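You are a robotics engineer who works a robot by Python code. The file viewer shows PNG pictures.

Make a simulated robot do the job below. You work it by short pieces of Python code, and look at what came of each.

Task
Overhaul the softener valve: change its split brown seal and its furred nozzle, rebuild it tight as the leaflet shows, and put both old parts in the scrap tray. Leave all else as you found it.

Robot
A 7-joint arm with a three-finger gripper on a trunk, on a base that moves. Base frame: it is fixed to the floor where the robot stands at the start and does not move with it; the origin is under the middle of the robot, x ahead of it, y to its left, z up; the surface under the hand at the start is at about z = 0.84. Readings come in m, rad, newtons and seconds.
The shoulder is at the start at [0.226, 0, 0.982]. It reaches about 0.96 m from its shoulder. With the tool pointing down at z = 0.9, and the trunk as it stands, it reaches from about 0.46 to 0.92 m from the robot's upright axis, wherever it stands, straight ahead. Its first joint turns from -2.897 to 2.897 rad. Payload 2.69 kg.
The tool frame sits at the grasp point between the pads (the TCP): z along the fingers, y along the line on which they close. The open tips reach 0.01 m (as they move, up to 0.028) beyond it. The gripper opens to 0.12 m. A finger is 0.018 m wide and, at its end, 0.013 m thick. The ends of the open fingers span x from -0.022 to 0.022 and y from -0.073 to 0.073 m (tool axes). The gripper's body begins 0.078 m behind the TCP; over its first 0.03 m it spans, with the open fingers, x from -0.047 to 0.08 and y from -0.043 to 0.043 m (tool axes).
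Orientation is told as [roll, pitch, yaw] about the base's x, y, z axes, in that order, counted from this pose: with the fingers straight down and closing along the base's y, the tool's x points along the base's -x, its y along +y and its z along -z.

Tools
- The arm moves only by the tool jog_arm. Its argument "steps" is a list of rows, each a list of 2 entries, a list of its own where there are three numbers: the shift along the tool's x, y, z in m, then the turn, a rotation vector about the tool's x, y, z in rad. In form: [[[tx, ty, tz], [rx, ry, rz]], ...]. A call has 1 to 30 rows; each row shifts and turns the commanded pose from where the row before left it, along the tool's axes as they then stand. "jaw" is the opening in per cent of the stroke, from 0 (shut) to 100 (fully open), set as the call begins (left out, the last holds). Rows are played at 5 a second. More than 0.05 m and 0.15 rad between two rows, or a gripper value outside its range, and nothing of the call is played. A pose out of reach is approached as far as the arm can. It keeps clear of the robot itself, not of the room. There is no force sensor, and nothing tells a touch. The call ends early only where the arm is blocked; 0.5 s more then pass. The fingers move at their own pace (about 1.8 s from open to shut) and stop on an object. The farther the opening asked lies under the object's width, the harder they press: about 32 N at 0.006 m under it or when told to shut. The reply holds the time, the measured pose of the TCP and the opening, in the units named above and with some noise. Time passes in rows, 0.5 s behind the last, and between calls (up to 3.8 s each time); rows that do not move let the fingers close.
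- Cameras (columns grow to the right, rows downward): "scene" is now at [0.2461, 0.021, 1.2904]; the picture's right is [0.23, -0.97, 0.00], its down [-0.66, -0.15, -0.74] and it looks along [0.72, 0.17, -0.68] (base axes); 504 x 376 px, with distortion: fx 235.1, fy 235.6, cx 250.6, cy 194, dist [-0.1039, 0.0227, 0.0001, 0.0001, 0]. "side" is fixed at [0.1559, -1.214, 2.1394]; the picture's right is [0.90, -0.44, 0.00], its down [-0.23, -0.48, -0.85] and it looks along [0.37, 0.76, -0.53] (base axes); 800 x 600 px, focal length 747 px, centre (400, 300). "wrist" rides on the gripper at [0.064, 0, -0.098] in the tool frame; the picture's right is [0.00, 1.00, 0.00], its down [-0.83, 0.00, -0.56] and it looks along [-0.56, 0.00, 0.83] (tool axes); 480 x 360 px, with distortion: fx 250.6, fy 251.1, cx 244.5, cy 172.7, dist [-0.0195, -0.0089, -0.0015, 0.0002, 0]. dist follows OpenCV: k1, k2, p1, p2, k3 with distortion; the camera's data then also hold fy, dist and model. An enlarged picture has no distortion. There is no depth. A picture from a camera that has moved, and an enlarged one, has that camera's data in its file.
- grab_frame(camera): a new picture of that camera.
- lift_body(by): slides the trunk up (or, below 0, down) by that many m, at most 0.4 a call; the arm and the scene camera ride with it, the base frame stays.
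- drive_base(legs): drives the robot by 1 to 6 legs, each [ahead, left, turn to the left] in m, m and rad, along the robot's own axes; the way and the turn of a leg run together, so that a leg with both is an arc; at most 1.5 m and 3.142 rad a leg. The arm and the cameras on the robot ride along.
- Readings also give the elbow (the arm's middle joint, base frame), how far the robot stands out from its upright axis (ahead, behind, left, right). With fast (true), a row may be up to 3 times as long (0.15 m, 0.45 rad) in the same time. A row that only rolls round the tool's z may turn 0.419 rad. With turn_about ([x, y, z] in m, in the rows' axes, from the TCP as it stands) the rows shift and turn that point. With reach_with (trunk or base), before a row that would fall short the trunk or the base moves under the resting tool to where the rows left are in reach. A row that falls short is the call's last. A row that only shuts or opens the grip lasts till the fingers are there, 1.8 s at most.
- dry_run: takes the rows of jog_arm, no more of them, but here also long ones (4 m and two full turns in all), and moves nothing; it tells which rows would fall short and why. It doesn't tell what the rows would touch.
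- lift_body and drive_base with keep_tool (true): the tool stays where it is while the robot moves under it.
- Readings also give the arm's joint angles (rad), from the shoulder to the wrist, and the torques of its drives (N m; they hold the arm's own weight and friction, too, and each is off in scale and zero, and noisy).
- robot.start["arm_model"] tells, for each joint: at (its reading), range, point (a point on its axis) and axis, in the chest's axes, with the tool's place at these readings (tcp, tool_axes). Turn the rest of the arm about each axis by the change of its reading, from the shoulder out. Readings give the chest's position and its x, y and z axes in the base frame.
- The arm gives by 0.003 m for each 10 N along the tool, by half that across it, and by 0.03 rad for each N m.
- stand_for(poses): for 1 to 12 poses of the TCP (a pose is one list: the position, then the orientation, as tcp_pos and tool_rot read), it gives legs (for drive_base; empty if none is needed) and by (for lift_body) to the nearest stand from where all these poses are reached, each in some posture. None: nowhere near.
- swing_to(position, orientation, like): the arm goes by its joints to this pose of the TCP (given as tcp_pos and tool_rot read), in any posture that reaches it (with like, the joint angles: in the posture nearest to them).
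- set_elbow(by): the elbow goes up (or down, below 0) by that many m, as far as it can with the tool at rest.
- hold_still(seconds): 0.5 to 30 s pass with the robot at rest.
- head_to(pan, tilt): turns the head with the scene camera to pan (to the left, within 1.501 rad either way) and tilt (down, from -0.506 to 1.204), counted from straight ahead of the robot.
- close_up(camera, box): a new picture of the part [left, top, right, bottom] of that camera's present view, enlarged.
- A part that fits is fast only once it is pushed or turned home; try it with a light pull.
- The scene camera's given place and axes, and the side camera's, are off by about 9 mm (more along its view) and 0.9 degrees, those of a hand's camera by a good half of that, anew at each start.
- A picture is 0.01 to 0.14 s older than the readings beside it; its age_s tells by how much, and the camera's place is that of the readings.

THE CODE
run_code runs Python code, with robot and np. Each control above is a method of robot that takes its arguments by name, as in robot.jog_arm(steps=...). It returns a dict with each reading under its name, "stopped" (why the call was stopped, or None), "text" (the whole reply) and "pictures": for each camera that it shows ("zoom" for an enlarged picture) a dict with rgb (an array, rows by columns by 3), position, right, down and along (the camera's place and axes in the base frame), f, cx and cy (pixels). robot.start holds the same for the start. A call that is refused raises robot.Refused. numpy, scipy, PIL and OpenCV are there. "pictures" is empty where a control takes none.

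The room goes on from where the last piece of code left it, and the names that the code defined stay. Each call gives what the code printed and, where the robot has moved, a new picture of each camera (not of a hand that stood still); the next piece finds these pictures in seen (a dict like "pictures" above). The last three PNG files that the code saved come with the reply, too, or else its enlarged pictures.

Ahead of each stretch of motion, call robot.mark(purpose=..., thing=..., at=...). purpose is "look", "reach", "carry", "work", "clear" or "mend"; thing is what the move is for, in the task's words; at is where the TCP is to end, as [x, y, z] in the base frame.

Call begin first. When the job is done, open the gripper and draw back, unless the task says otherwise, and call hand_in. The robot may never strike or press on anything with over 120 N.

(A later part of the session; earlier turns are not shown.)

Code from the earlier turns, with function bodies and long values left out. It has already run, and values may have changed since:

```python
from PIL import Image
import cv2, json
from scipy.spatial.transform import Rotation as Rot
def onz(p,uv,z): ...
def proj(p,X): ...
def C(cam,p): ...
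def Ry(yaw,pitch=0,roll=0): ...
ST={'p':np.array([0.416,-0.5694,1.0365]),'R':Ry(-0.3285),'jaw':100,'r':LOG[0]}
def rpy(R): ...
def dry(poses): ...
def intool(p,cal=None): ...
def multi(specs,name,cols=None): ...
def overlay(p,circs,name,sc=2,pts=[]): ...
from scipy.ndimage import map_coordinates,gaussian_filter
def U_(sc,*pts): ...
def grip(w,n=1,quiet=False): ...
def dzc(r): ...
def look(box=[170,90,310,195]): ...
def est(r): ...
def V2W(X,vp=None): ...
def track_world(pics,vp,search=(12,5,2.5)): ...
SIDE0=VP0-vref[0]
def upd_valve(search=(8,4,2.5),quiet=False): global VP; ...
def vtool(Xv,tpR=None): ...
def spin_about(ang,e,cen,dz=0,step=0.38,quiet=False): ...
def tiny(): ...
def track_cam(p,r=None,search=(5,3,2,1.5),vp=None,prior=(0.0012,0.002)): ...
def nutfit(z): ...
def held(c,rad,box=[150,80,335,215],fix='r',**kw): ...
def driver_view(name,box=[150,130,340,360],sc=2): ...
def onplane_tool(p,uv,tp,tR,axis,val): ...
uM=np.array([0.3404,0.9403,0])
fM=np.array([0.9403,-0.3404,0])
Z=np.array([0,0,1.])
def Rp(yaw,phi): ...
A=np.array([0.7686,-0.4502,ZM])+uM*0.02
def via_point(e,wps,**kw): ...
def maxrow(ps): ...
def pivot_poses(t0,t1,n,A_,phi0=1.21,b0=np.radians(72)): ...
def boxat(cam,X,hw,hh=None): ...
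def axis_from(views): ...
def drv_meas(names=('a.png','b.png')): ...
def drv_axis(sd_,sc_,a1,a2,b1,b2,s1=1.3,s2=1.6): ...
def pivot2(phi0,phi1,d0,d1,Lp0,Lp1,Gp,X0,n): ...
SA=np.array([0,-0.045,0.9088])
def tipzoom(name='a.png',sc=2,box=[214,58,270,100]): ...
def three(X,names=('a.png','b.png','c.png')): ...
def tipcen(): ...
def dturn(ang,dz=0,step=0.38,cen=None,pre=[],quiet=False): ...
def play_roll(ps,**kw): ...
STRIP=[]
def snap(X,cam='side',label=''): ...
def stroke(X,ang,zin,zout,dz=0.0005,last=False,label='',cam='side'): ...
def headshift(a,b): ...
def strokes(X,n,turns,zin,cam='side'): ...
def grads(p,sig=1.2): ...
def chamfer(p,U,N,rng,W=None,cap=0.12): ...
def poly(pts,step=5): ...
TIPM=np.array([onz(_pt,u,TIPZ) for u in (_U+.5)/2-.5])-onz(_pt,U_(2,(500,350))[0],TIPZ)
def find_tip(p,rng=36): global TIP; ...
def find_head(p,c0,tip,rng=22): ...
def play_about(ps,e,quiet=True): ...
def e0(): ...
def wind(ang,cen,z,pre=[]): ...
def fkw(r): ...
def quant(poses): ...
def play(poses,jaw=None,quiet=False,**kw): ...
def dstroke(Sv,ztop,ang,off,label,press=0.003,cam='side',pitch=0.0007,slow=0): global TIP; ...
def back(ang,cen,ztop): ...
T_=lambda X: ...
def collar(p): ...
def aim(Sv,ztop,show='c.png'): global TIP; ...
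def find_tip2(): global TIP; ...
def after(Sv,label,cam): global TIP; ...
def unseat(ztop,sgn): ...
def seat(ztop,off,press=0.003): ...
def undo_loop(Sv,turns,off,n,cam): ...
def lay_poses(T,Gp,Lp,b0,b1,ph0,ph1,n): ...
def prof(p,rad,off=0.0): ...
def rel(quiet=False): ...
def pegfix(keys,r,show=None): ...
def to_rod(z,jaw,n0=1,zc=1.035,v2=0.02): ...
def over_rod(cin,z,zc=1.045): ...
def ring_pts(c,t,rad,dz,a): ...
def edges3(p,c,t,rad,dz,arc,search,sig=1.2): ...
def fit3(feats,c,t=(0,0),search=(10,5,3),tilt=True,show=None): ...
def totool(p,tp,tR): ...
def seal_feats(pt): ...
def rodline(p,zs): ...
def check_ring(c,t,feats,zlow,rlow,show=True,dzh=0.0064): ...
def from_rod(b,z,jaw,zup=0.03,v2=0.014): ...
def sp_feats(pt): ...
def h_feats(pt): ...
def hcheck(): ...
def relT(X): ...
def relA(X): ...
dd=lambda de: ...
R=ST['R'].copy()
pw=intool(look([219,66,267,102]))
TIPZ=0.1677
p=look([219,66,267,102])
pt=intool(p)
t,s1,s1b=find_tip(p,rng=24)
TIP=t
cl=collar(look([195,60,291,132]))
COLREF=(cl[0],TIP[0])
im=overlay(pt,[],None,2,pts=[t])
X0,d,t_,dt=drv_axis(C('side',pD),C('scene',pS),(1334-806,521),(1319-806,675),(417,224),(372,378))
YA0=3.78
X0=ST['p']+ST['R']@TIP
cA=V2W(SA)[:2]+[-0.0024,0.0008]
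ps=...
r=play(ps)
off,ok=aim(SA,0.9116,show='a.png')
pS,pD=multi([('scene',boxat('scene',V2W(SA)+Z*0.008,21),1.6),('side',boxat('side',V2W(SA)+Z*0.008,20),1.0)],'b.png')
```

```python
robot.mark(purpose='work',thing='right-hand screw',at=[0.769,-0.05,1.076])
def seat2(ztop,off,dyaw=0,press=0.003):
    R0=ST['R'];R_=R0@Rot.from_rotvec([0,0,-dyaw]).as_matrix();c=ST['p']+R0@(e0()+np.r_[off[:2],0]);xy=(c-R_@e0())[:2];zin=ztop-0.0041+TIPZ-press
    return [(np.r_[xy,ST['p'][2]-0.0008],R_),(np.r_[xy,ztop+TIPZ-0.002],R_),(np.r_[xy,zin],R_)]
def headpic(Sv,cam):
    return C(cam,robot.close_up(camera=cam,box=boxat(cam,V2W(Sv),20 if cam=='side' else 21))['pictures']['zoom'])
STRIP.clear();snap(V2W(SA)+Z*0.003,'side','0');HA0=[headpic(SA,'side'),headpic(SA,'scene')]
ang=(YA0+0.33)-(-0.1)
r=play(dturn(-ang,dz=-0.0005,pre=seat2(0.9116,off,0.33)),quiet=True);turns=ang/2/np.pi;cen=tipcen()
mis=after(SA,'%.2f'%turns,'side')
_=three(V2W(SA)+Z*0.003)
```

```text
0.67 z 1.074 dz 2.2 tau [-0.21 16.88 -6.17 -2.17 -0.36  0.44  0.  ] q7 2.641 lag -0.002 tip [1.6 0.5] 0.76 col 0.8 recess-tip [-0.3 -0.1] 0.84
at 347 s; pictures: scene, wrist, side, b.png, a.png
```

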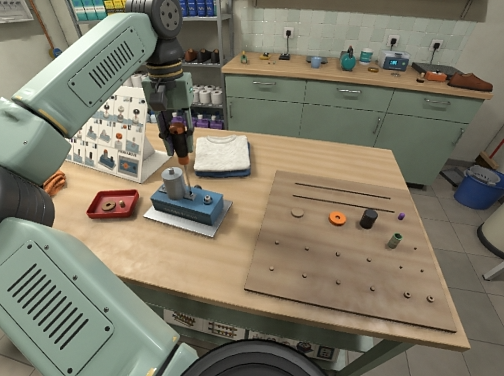

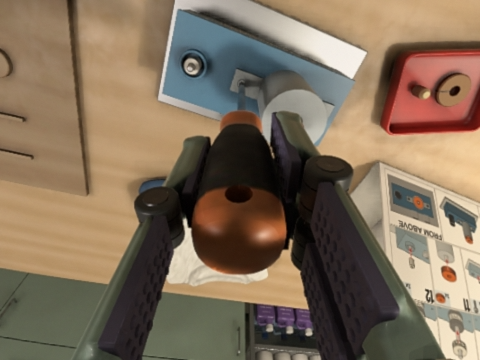

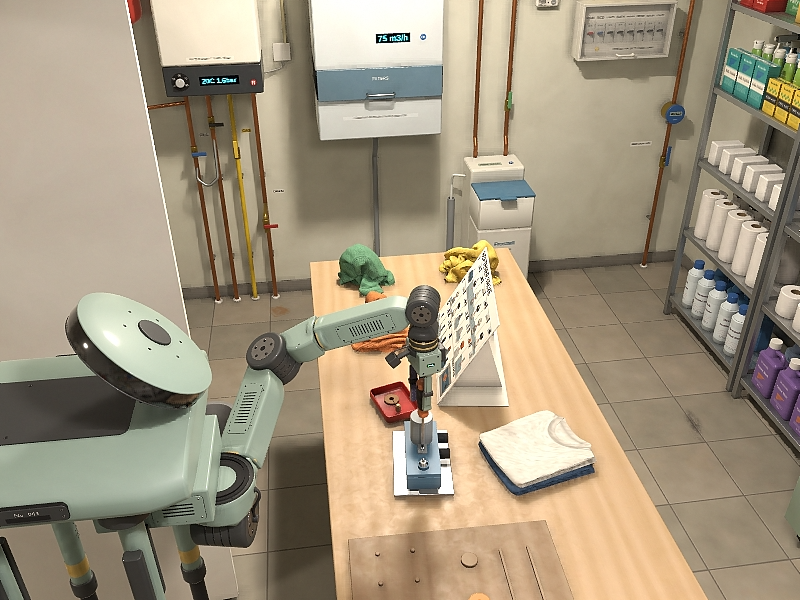

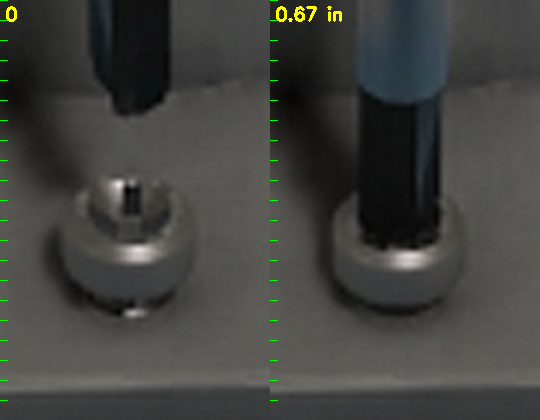

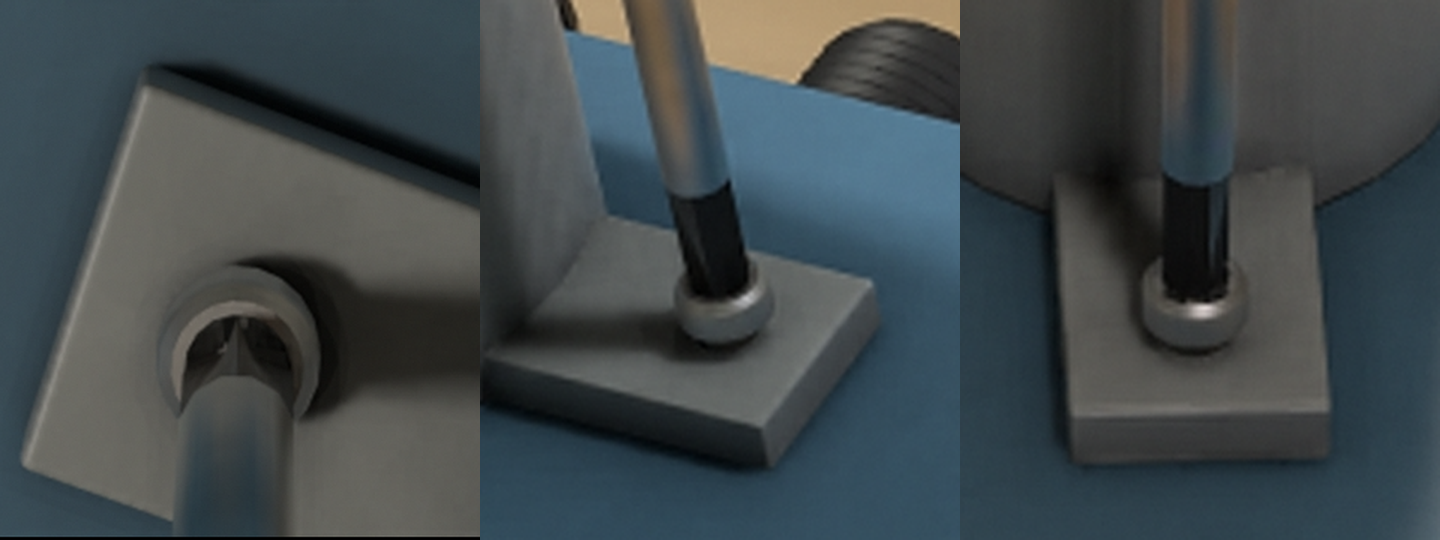

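```python
TIPZ=0.167;TIP[2]=TIPZ
def headv(Sv,cam):
    p=headpic(Sv,cam);X=V2W(Sv);d=p['position']-X;d[2]=0;d/=np.linalg.norm(d);n=np.cross(Z,d)
    zs=np.arange(0.9025,0.9135,0.00005);out=[]
    img=gaussian_filter(p['rgb'].astype(float).sum(2),1.0)
    V=np.mean([map_coordinates(img,proj(p,np.c_[np.tile((X+0.00425*(d*np.cos(a)+n*np.sin(a)))[:2],(len(zs),1)),zs])[:,::-1].T,order=1) for a in np.linspace(-0.5,0.5,9)],0)
    g=np.gradient(V);k=V.argmax();lo=np.argmax(g*(zs<zs[k]-0.0022))
    return round(zs[k]*1000,2),round(zs[lo]*1000,2)
def do_loop(Sv,turns,cen,n,cam,angs=None):
    for k in range(n):
        zt=0.9116-0.0007*turns
        r=play(wind(3*np.pi/2,cen,zt+TIPZ+0.005,pre=unseat(zt,-1)),quiet=True)
        off,ok=aim(Sv,zt)
        if not ok or np.linalg.norm(off[:2])>0.003: print('stop: aim');return turns,cen,off
        a=3*np.pi/2 if angs is None else angs[k]
        r=play(dturn(-(a+0.06),dz=-0.0005*a/4.7,pre=seat2(zt,off)),quiet=True);cen=tipcen();turns+=a/2/np.pi
        mis=after(Sv,'%.2f'%turns,cam);print('   head',headv(Sv,cam))
        if mis>0.001 or dzc(r)>0.0042: print('stop: seat');return turns,cen,None
    return turns,cen,None
print('head',headv(SA,'side'))
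turns,cen,off=do_loop(SA,turns,cen,2,'side');upd_valve()
_=three(V2W(SA)+Z*0.003)
```

```text
head (np.float64(911.15), np.float64(907.05))
   tip [1.5 0.5] 0.91 0.79 (collar says 1.7) recess [0.8 0.8] 0.97 0.75 block says [1.4 0.6]
1.42 z 1.0736 dz 3.0 tau [-0.42 17.13 -7.29 -1.33 -0.71  0.07 -0.01] q7 2.63 lag 0.005 tip [1.5 0.4] 0.78 col 0.8 recess-tip [ 0.  -0.1] 0.85
   head (np.float64(910.55), np.float64(906.65))
   tip [1.3 0.4] 0.9 0.73 (collar says 1.4) recess [2.1 1. ] 0.96 0.76 block says [2.7 0.8]
2.17 z 1.0737 dz 3.6 tau [-1.13 15.78 -6.2  -1.82 -0.26 -0.12 -0.03] q7 2.637 lag 0.004 tip [1.2 0.4] 0.79 col 0.8 recess-tip [-0.  -0.1] 0.87
   head (np.float64(909.95), np.float64(906.0))
valve [ 0.7889 -0.0093 -0.4287] moved [ 0.2  0.4 -1. ] 205 0.44
at 362 s; pictures: scene, wrist, side, c.png, b.png, a.png
```

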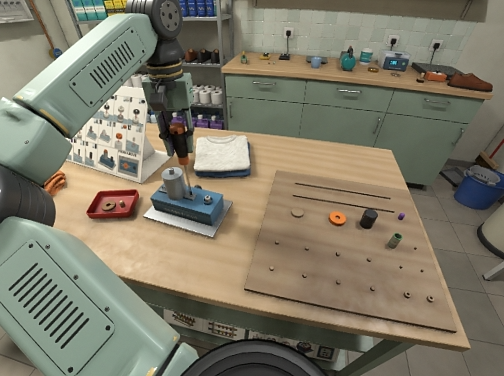

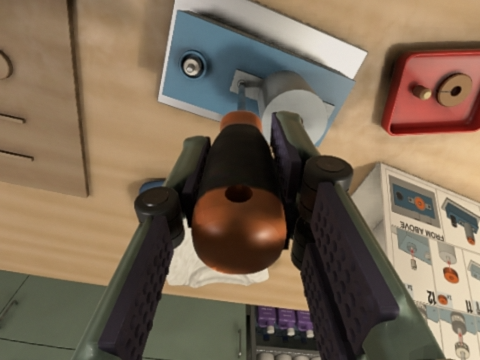

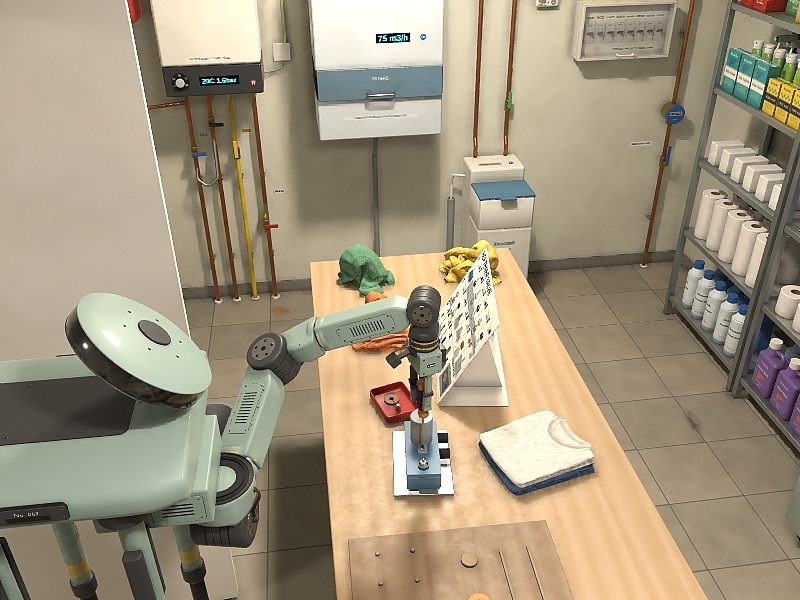

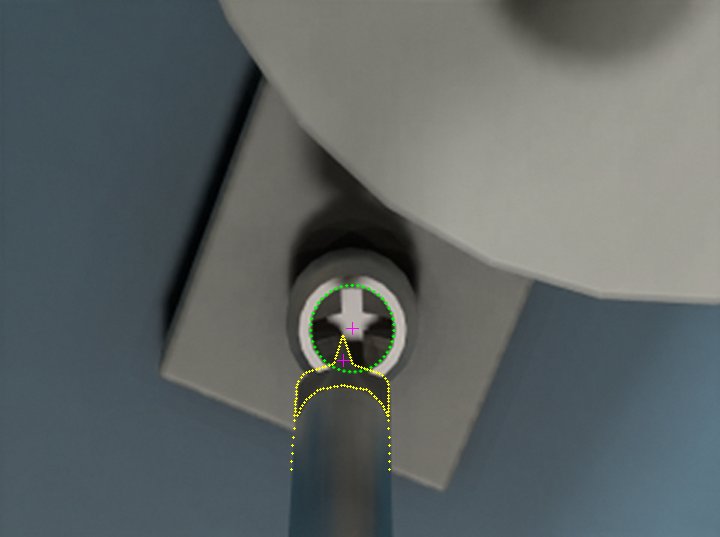

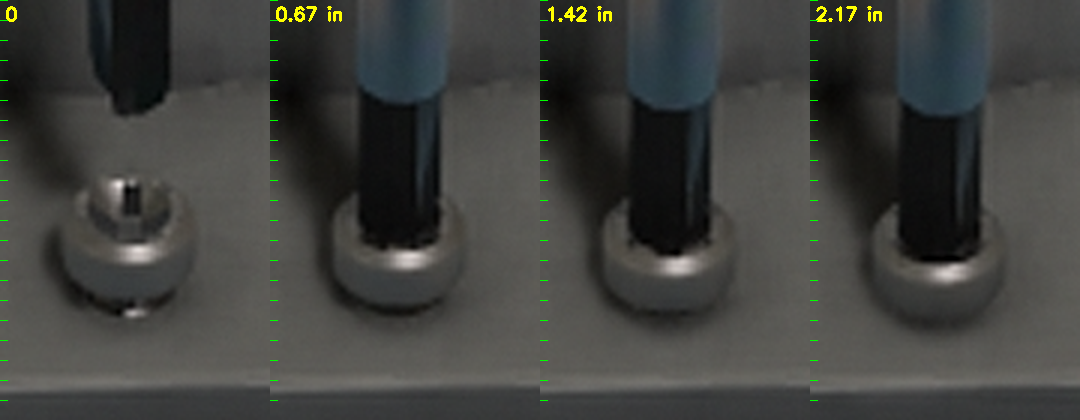

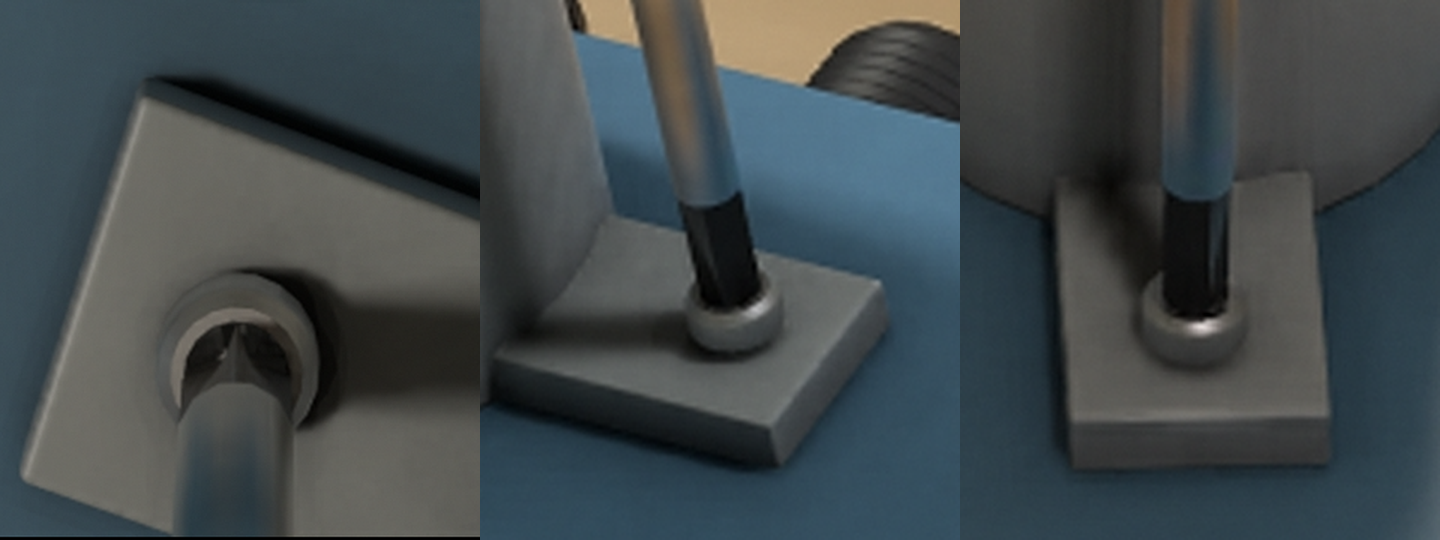

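```python
VP=np.array([0.7887,-0.00975,-0.4279]);print(headv(SA,'side'))
turns,cen,off=do_loop(SA,turns,cen,1,'side')
if off is None and headv(SA,'side')[0]>909.2: turns,cen,off=do_loop(SA,turns,cen,1,'side')
_=three(V2W(SA)+Z*0.003)
```

```text
(np.float64(909.95), np.float64(906.0))
   tip [1.2 0.4] 0.9 0.81 (collar says 1.4) recess [0.6 0.3] 0.97 0.78 block says [1.4 0.1]
2.92 z 1.0732 dz 3.7 tau [ 0.06 15.87 -6.3  -1.52 -0.35 -0.38  0.01] q7 2.627 lag 0.005 tip [1.1 0.4] 0.77 col 0.5 recess-tip [-0.2 -0.2] 0.86
   head (np.float64(909.4), np.float64(906.05))
   tip [0.9 0.4] 0.92 0.68 (collar says 1.1) recess [1.5 0.4] 0.96 0.79 block says [2.2 0.1]
3.67 z 1.0723 dz 3.2 tau [-0.58 16.61 -7.03 -1.96 -0.23 -0.32 -0.06] q7 2.634 lag 0.007 tip [0.8 0.3] 0.81 col 0.2 recess-tip [ 0.1 -0.1] 0.88
   head (np.float64(908.85), np.float64(906.05))
at 376 s; pictures: scene, wrist, side, c.png, b.png, a.png
```

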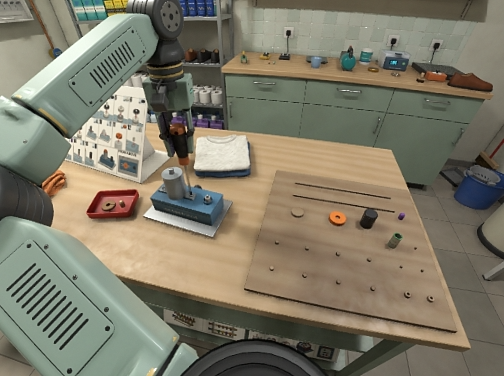

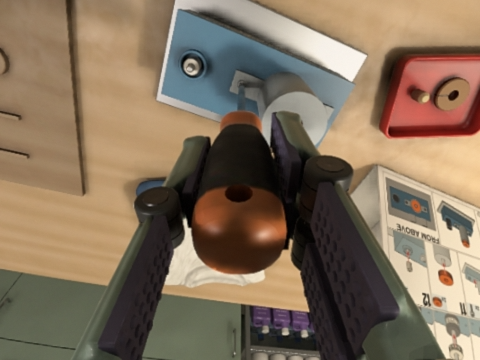

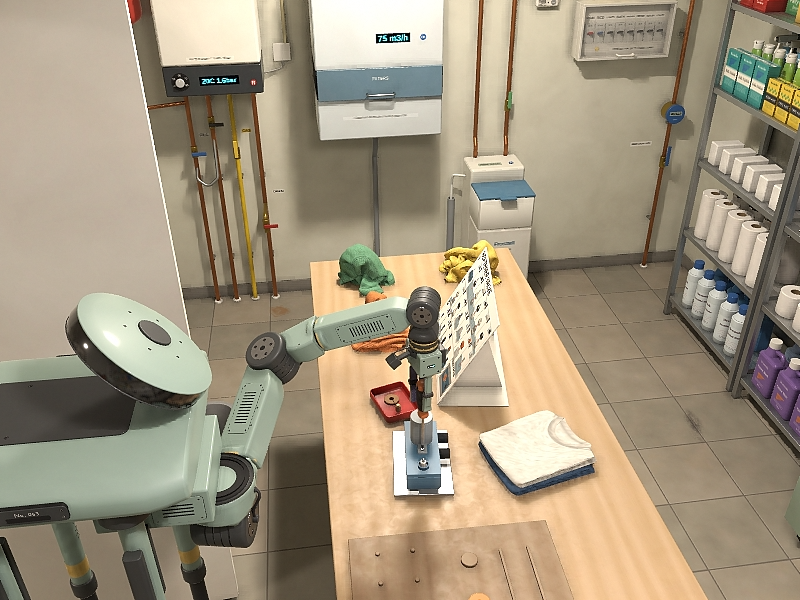

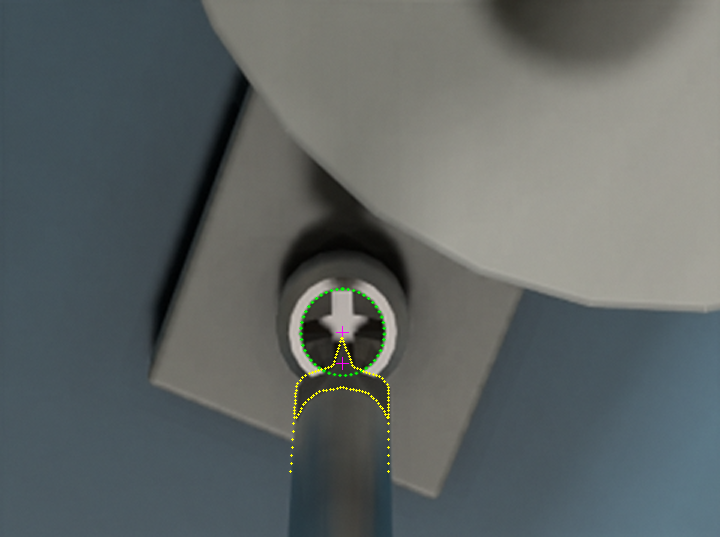

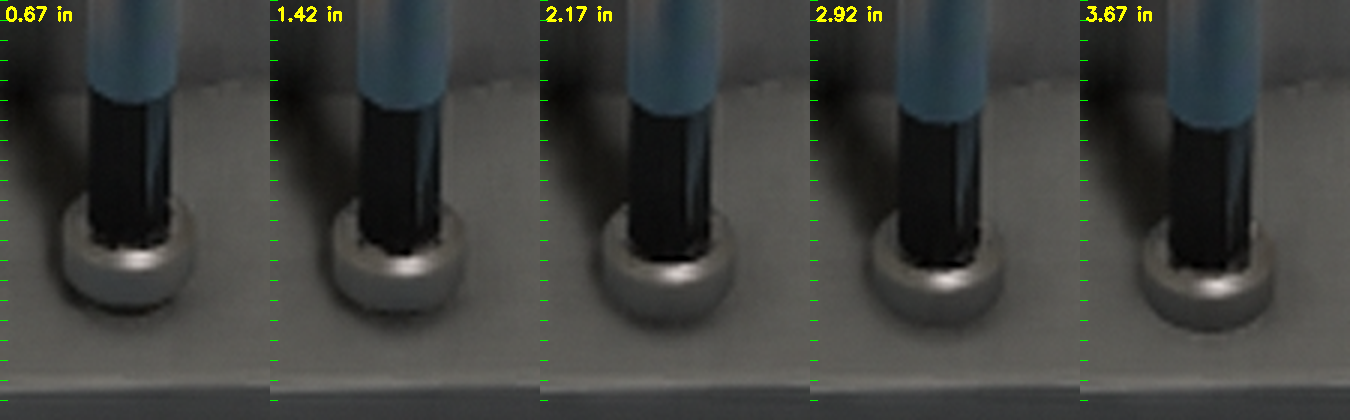

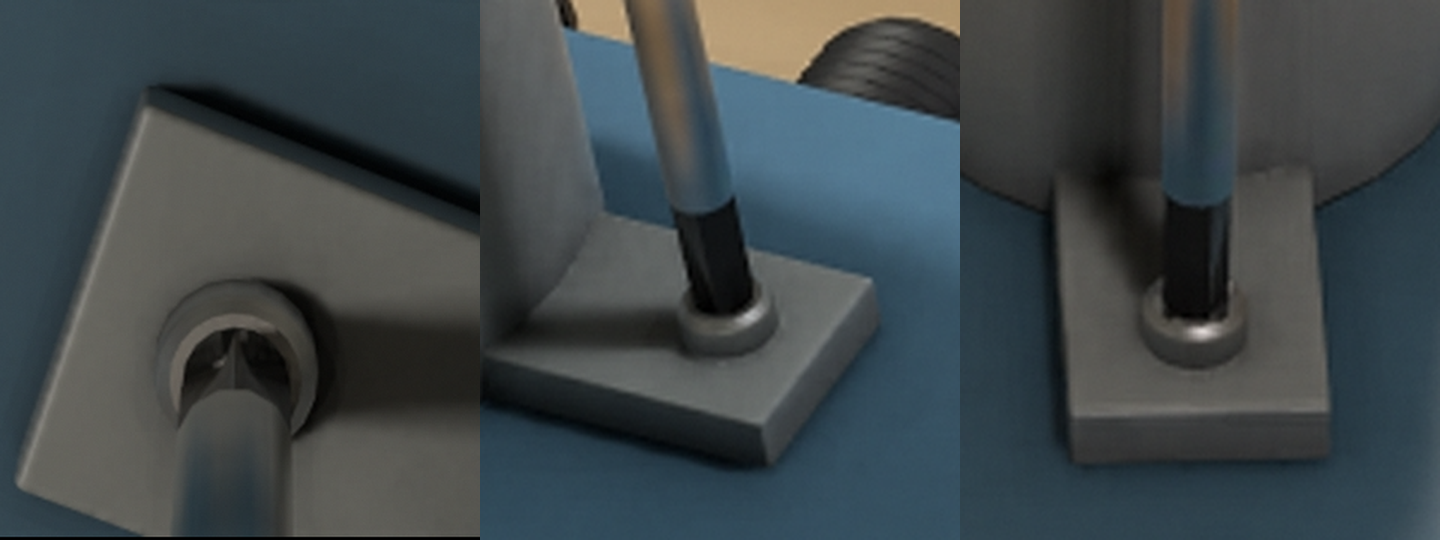

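```python
zt=0.9116-0.0007*turns
r=play(wind(3*np.pi/2,cen,zt+TIPZ+0.005,pre=unseat(zt,-1)),quiet=True)
off,ok=aim(SA,zt)
def state(Sv,cam,label):
    r=ST['r'];mis=after(Sv,label,cam)
    v,n,m=track_world([C('side',robot.close_up(camera='side',box=[395,415,455,490])['pictures']['zoom'])],VP-SIDE0,(8,4,2.5))
    print('   w',r['gripper_width'],'head',headv(Sv,cam),'valve',np.round((v+SIDE0-VP)*1000,1),n)
    return mis
if ok:
    a=1.45
    r=play(dturn(-(a+0.06),dz=-0.0002,pre=seat2(zt,off,press=0.004),step=0.31),quiet=True);turns+=a/2/np.pi
    state(SA,'side','%.2f'%turns)
_=three(V2W(SA)+Z*0.003)
```

```text
tip [0.8 0.4] 0.91 0.79 (collar says 1.1) recess [ 0.4 -0.1] 0.97 0.82 block says [ 0.9 -0.4]
3.90 z 1.0726 dz 4.9 tau [-0.86 16.12 -6.39 -1.24 -0.64  0.   -0.01] q7 -0.63 lag 0.006 tip [1.2 0.3] 0.81 col 1.1 recess-tip [-0.1  0.3] 0.91
   w 0.0314 head (np.float64(908.6), np.float64(905.45)) valve [ 0.2  0.4 -0.8] 205
at 382 s; pictures: scene, wrist, side, c.png, b.png, a.png
```

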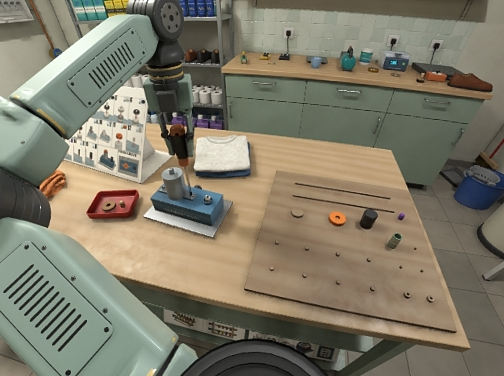

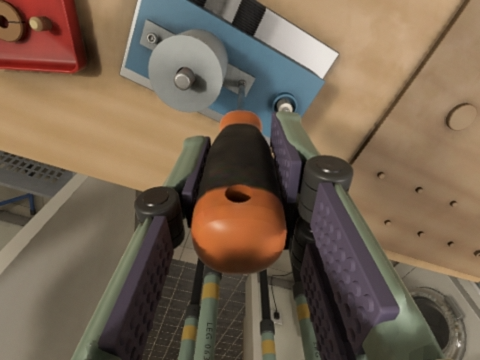

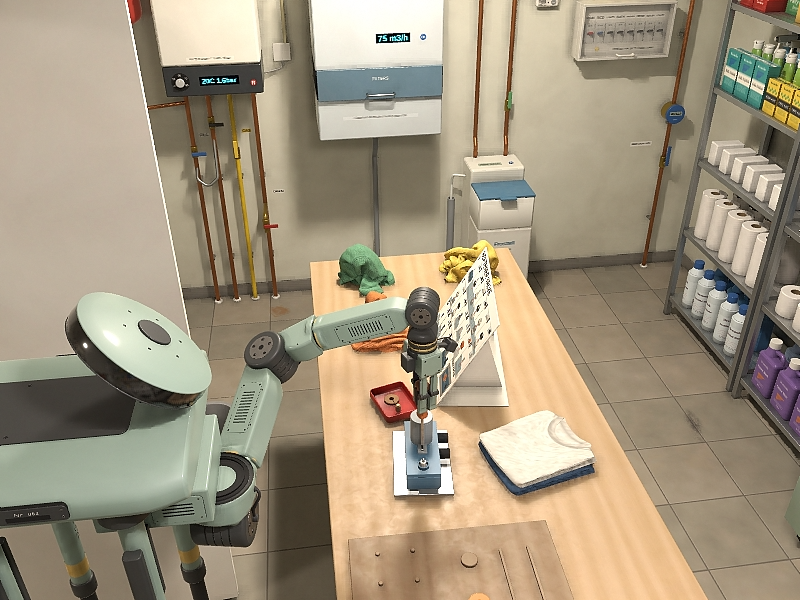

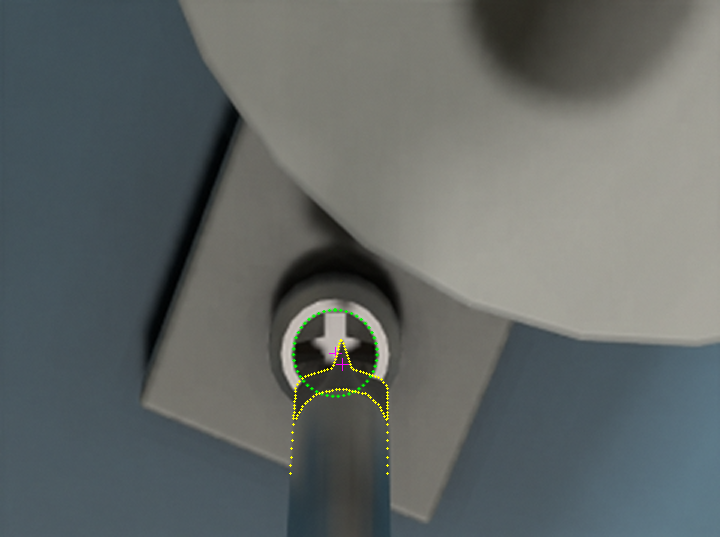

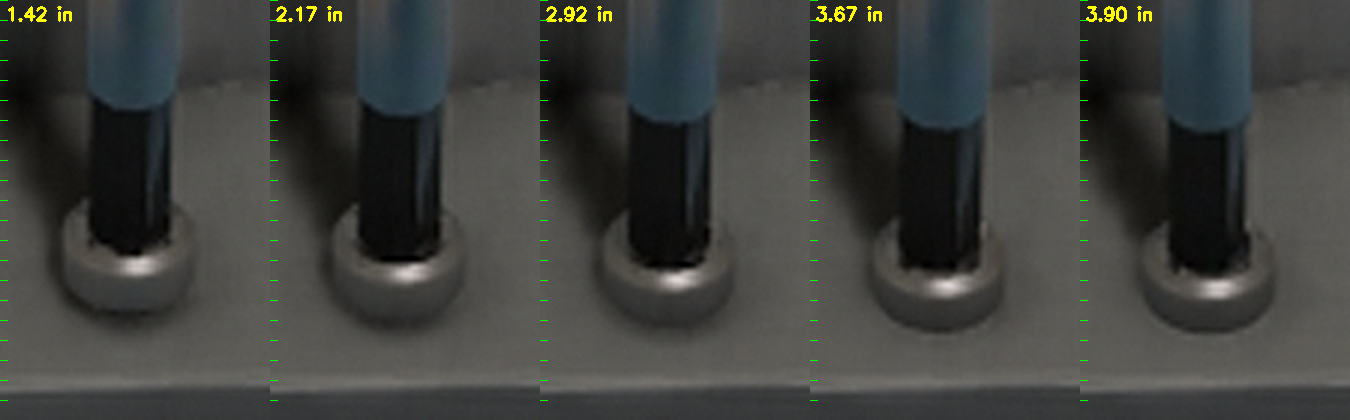

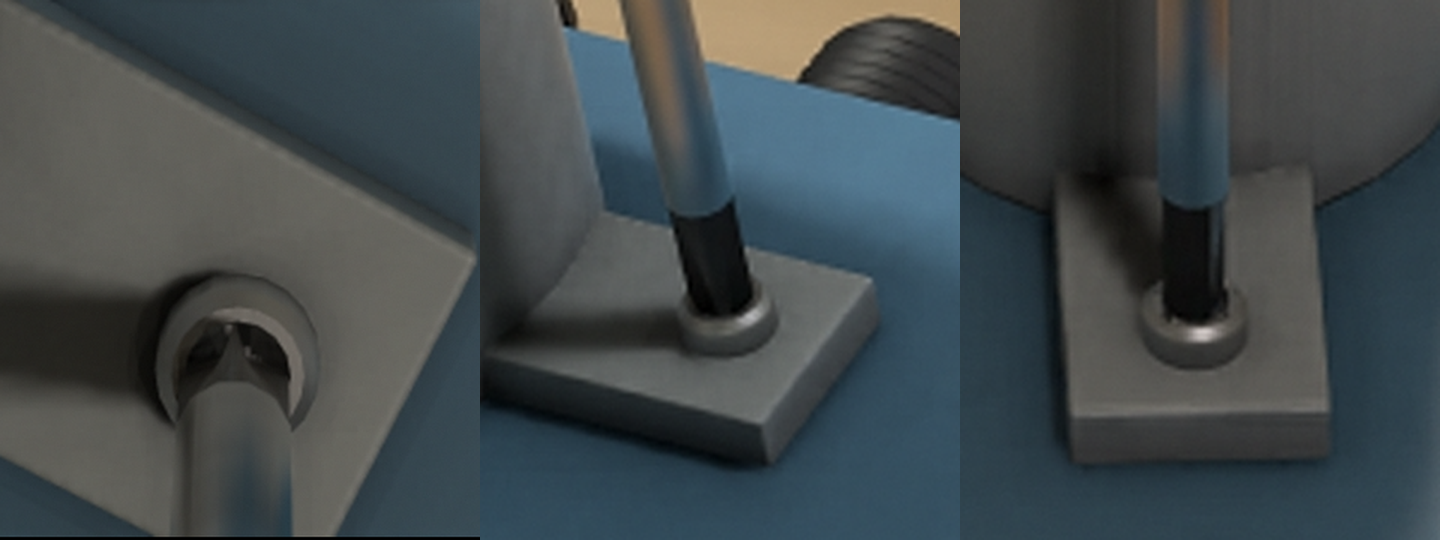

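```python
def lagz(r): return Rot.from_matrix(est(r)[1]@ST['R'].T).as_rotvec()[2]
def creep(Sv,cam,steps,taulim=0.16):
    global turns
    for a in steps:
        r=play(dturn(-a,step=0.15),quiet=True);turns+=a/2/np.pi
        mis=state(Sv,cam,'%.2f'%turns);print('   yaw',round(rpy(ST['R'])[2],3))
        if abs(r['joint torques'][6]+0.03)>taulim or lagz(r)>0.014 or mis>0.001 or r['gripper_width']>0.0318 or dzc(r)>0.006: break
creep(SA,'side',[0.3,0.2,0.15,0.15])
_=three(V2W(SA)+Z*0.003)
```

```text
3.95 z 1.0723 dz 4.5 tau [ 0.16 15.06 -5.24 -2.16 -0.6   0.2  -0.02] q7 -0.323 lag 0.009 tip [1.3 0.2] 0.84 col 1.1 recess-tip [-0.1  0.4] 0.84
   w 0.0314 head (np.float64(908.55), np.float64(905.45)) valve [ 0.2  0.5 -0.7] 205
   yaw 2.862
3.98 z 1.0724 dz 4.6 tau [ 0.27 16.72 -5.84 -2.09 -0.39 -0.28 -0.03] q7 -0.124 lag 0.004 tip [1.4 0.2] 0.81 col 0.8 recess-tip [-0.1  0.4] 0.76
   w 0.0314 head (np.float64(908.5), np.float64(905.45)) valve [ 0.2  0.4 -0.9] 205
   yaw 2.662
4.00 z 1.0717 dz 3.9 tau [-0.01 16.   -6.03 -1.93 -0.35 -0.2  -0.04] q7 0.031 lag 0.007 tip [1.4 0.2] 0.81 col 0.8 recess-tip [-0.2  0.3] 0.74
   w 0.0314 head (np.float64(908.5), np.float64(905.45)) valve [ 0.2  0.4 -1. ] 205
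   yaw 2.512
4.03 z 1.0716 dz 3.9 tau [ 0.78 16.03 -6.38 -2.59 -0.31 -0.3  -0.02] q7 0.178 lag 0.005 tip [1.4 0.1] 0.82 col 1.1 recess-tip [-0.7 -0.1] 0.72
   w 0.0314 head (np.float64(908.45), np.float64(905.45)) valve [ 0.2  0.4 -0.8] 205
   yaw 2.362
at 385 s; pictures: scene, wrist, side, b.png, a.png
```

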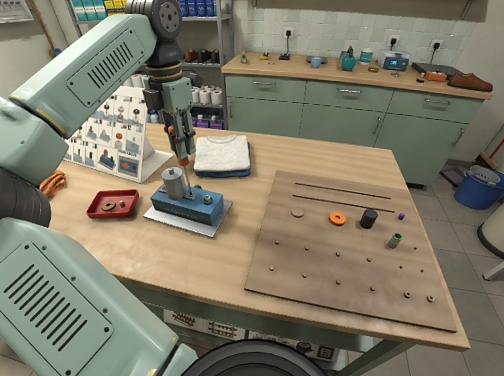

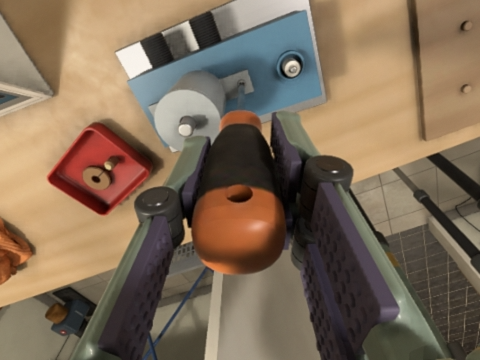

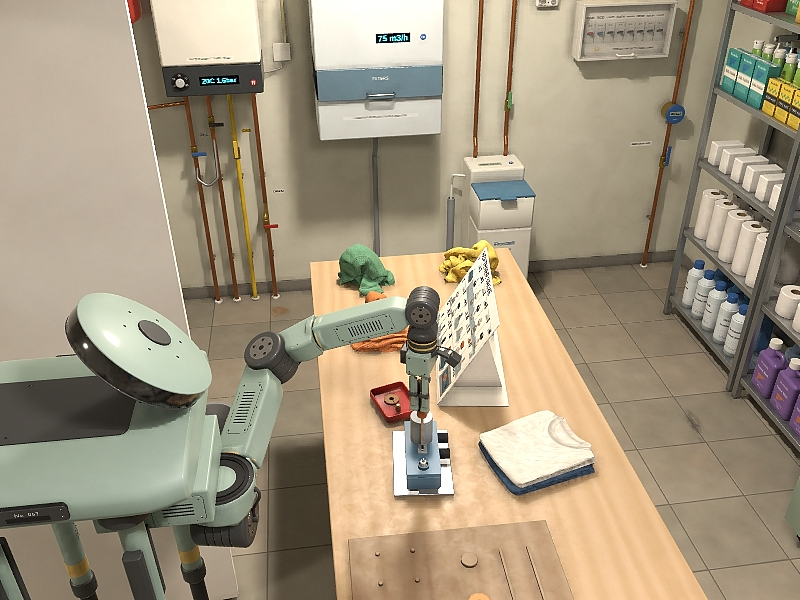

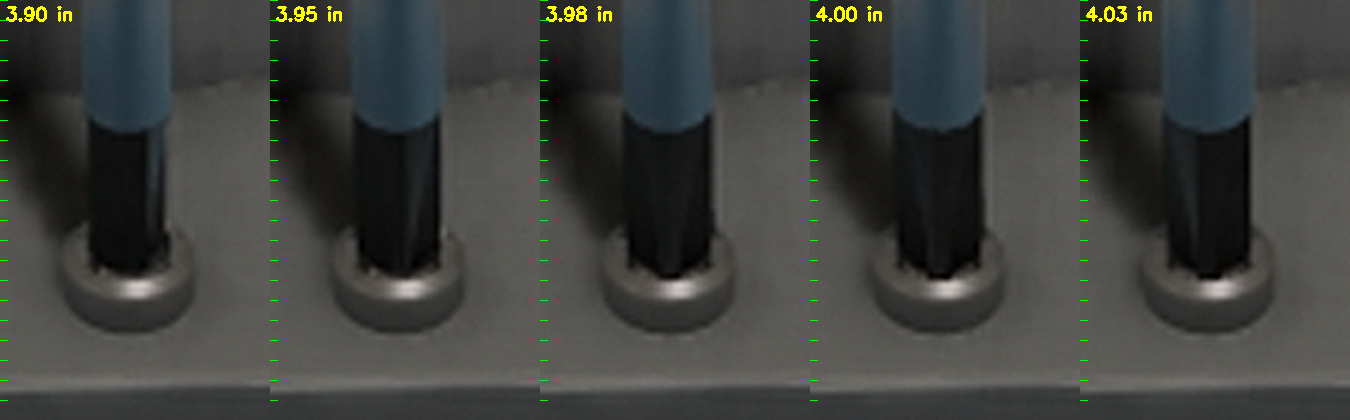

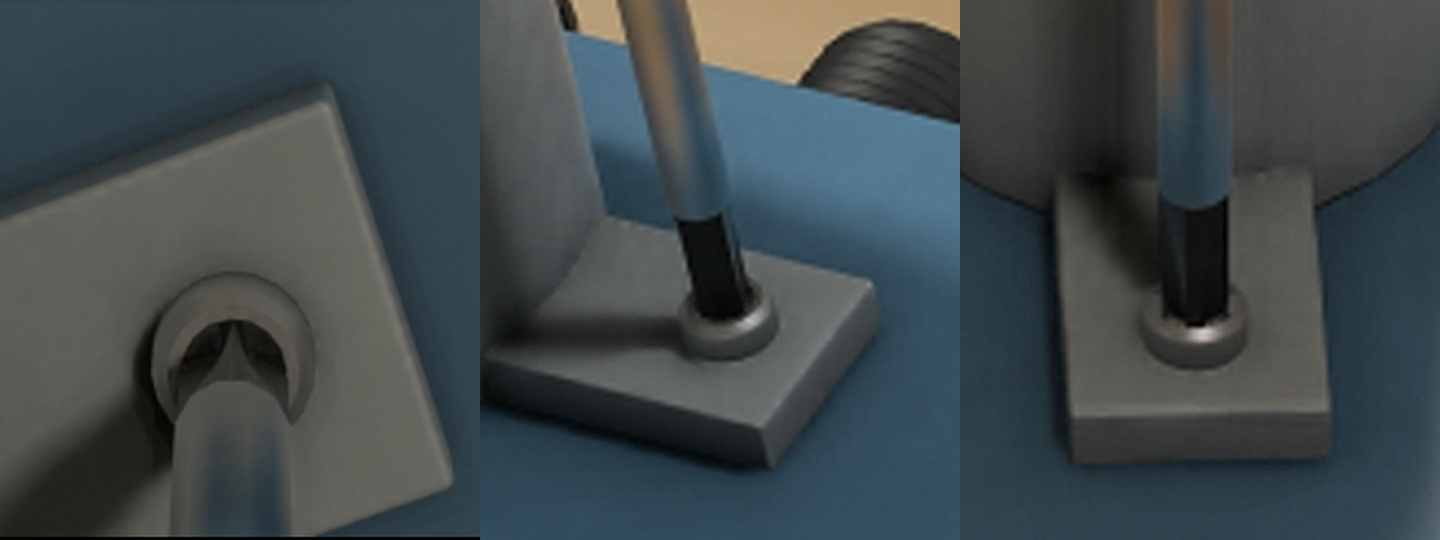

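```python
creep(SA,'side',[0.25,0.25,0.25,0.25],taulim=0.12)
_=three(V2W(SA)+Z*0.003)
```

```text
4.07 z 1.0716 dz 3.8 tau [-0.89 15.47 -6.16 -1.65 -0.52  0.21  0.03] q7 0.429 lag 0.008 tip [1.4 0.1] 0.84 col 1.1 recess-tip [-0.2  0.3] 0.71
   w 0.0314 head (np.float64(908.45), np.float64(905.45)) valve [ 0.2  0.4 -0.8] 205
   yaw 2.112
4.11 z 1.072 dz 4.3 tau [-0.21 15.99 -6.2  -1.74 -0.47  0.29  0.06] q7 0.668 lag 0.011 tip [1.3 0.3] 0.85 col 1.1 recess-tip [-0.1  0.2] 0.73
   w 0.0314 head (np.float64(908.45), np.float64(905.45)) valve [ 0.2  0.4 -1. ] 205
   yaw 1.862
4.15 z 1.0725 dz 4.8 tau [-0.4  15.11 -5.69 -1.88 -0.6   0.14  0.11] q7 0.937 lag 0.007 tip [1.1 0.1] 0.84 col 0.8 recess-tip [-0.1  0.3] 0.74
   w 0.0314 head (np.float64(908.4), np.float64(905.45)) valve [ 0.2  0.4 -0.8] 205
   yaw 1.612
at 387 s; pictures: scene, wrist, side, b.png, a.png
```

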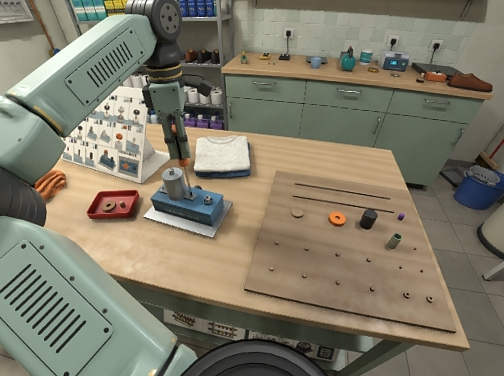

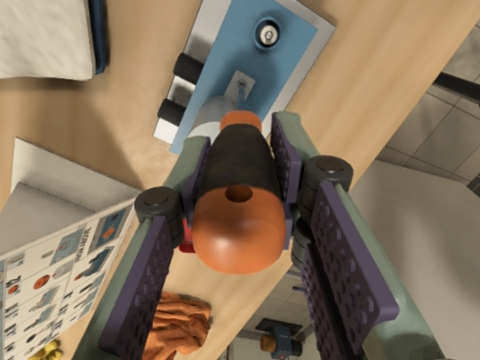

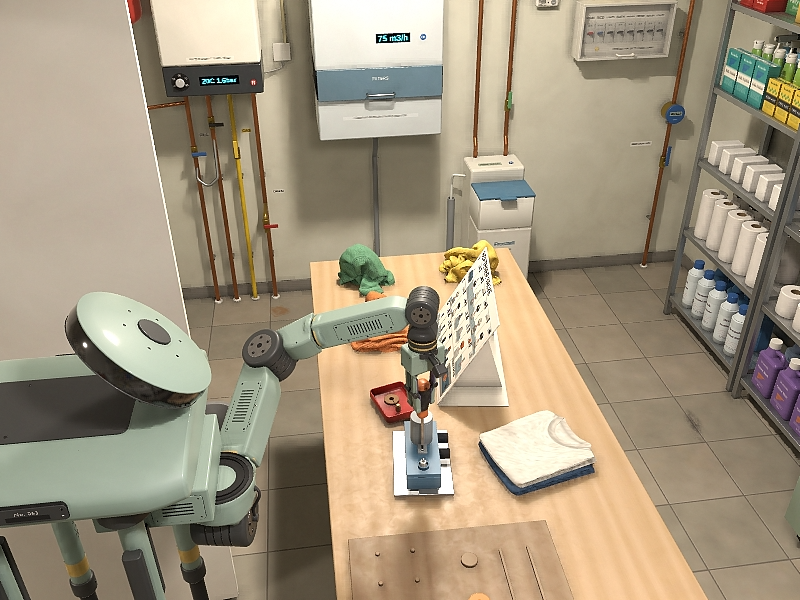

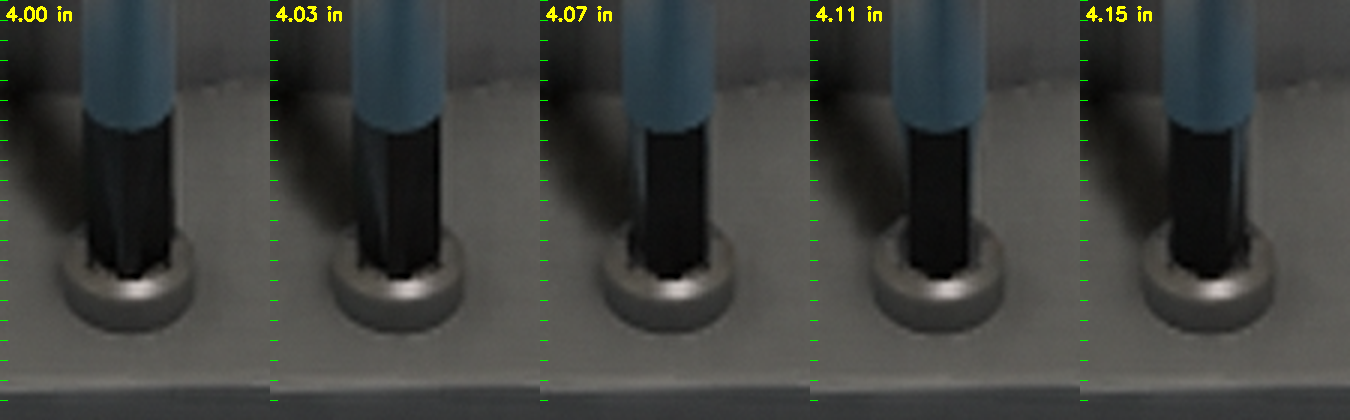

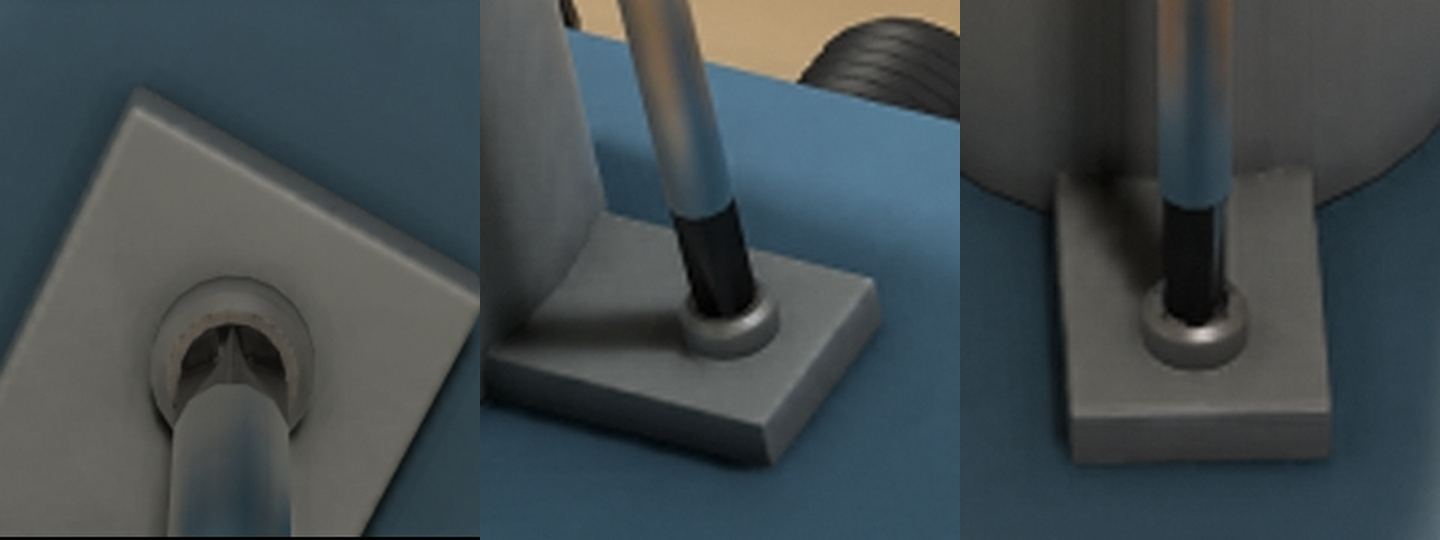

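```python
def creep(Sv,cam,steps,taulim=0.16,laglim=0.018):
    global turns
    for a in steps:
        r=play(dturn(-a,step=0.15),quiet=True);turns+=a/2/np.pi
        mis=state(Sv,cam,'%.2f'%turns);print('   yaw',round(rpy(ST['R'])[2],3))
        if abs(r['joint torques'][6]+0.03)>taulim or lagz(r)>laglim or mis>0.001 or r['gripper_width']>0.0318 or dzc(r)>0.006: break
creep(SA,'side',[0.2,0.2,0.15,0.15],taulim=0.3)
_=three(V2W(SA)+Z*0.003)
```

```text
4.18 z 1.0717 dz 4.0 tau [ 0.26 16.31 -5.97 -2.09 -0.54  0.32  0.03] q7 1.131 lag 0.004 tip [1.1 0.2] 0.81 col 1.1 recess-tip [-0.1  0.2] 0.74
   w 0.0314 head (np.float64(908.4), np.float64(905.45)) valve [ 0.2  0.4 -0.8] 205
   yaw 1.412
4.21 z 1.0723 dz 4.5 tau [-0.21 15.37 -5.53 -1.8  -0.53  0.34  0.07] q7 1.333 lag 0.01 tip [0.9 0.1] 0.8 col 1.1 recess-tip [-0.   0.2] 0.73
   w 0.0314 head (np.float64(908.4), np.float64(905.45)) valve [ 0.2  0.4 -0.9] 205
   yaw 1.212
4.24 z 1.0719 dz 4.1 tau [-0.34 15.74 -6.3  -1.56 -0.6   0.12  0.09] q7 1.482 lag 0.009 tip [1.  0.1] 0.87 col 1.1 recess-tip [-0.1  0.2] 0.71
   w 0.0314 head (np.float64(908.4), np.float64(905.45)) valve [ 0.2  0.4 -0.9] 205
   yaw 1.062
4.26 z 1.0721 dz 4.4 tau [-0.19 15.27 -5.33 -1.45 -0.5   0.4   0.14] q7 1.623 lag 0.011 tip [1.  0.1] 0.86 col 0.8 recess-tip [-0.   0.2] 0.74
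   w 0.0314 head (np.float64(908.4), np.float64(905.45)) valve [ 0.2  0.4 -0.8] 205
   yaw 0.912
at 390 s; pictures: scene, wrist, side, b.png, a.png
```

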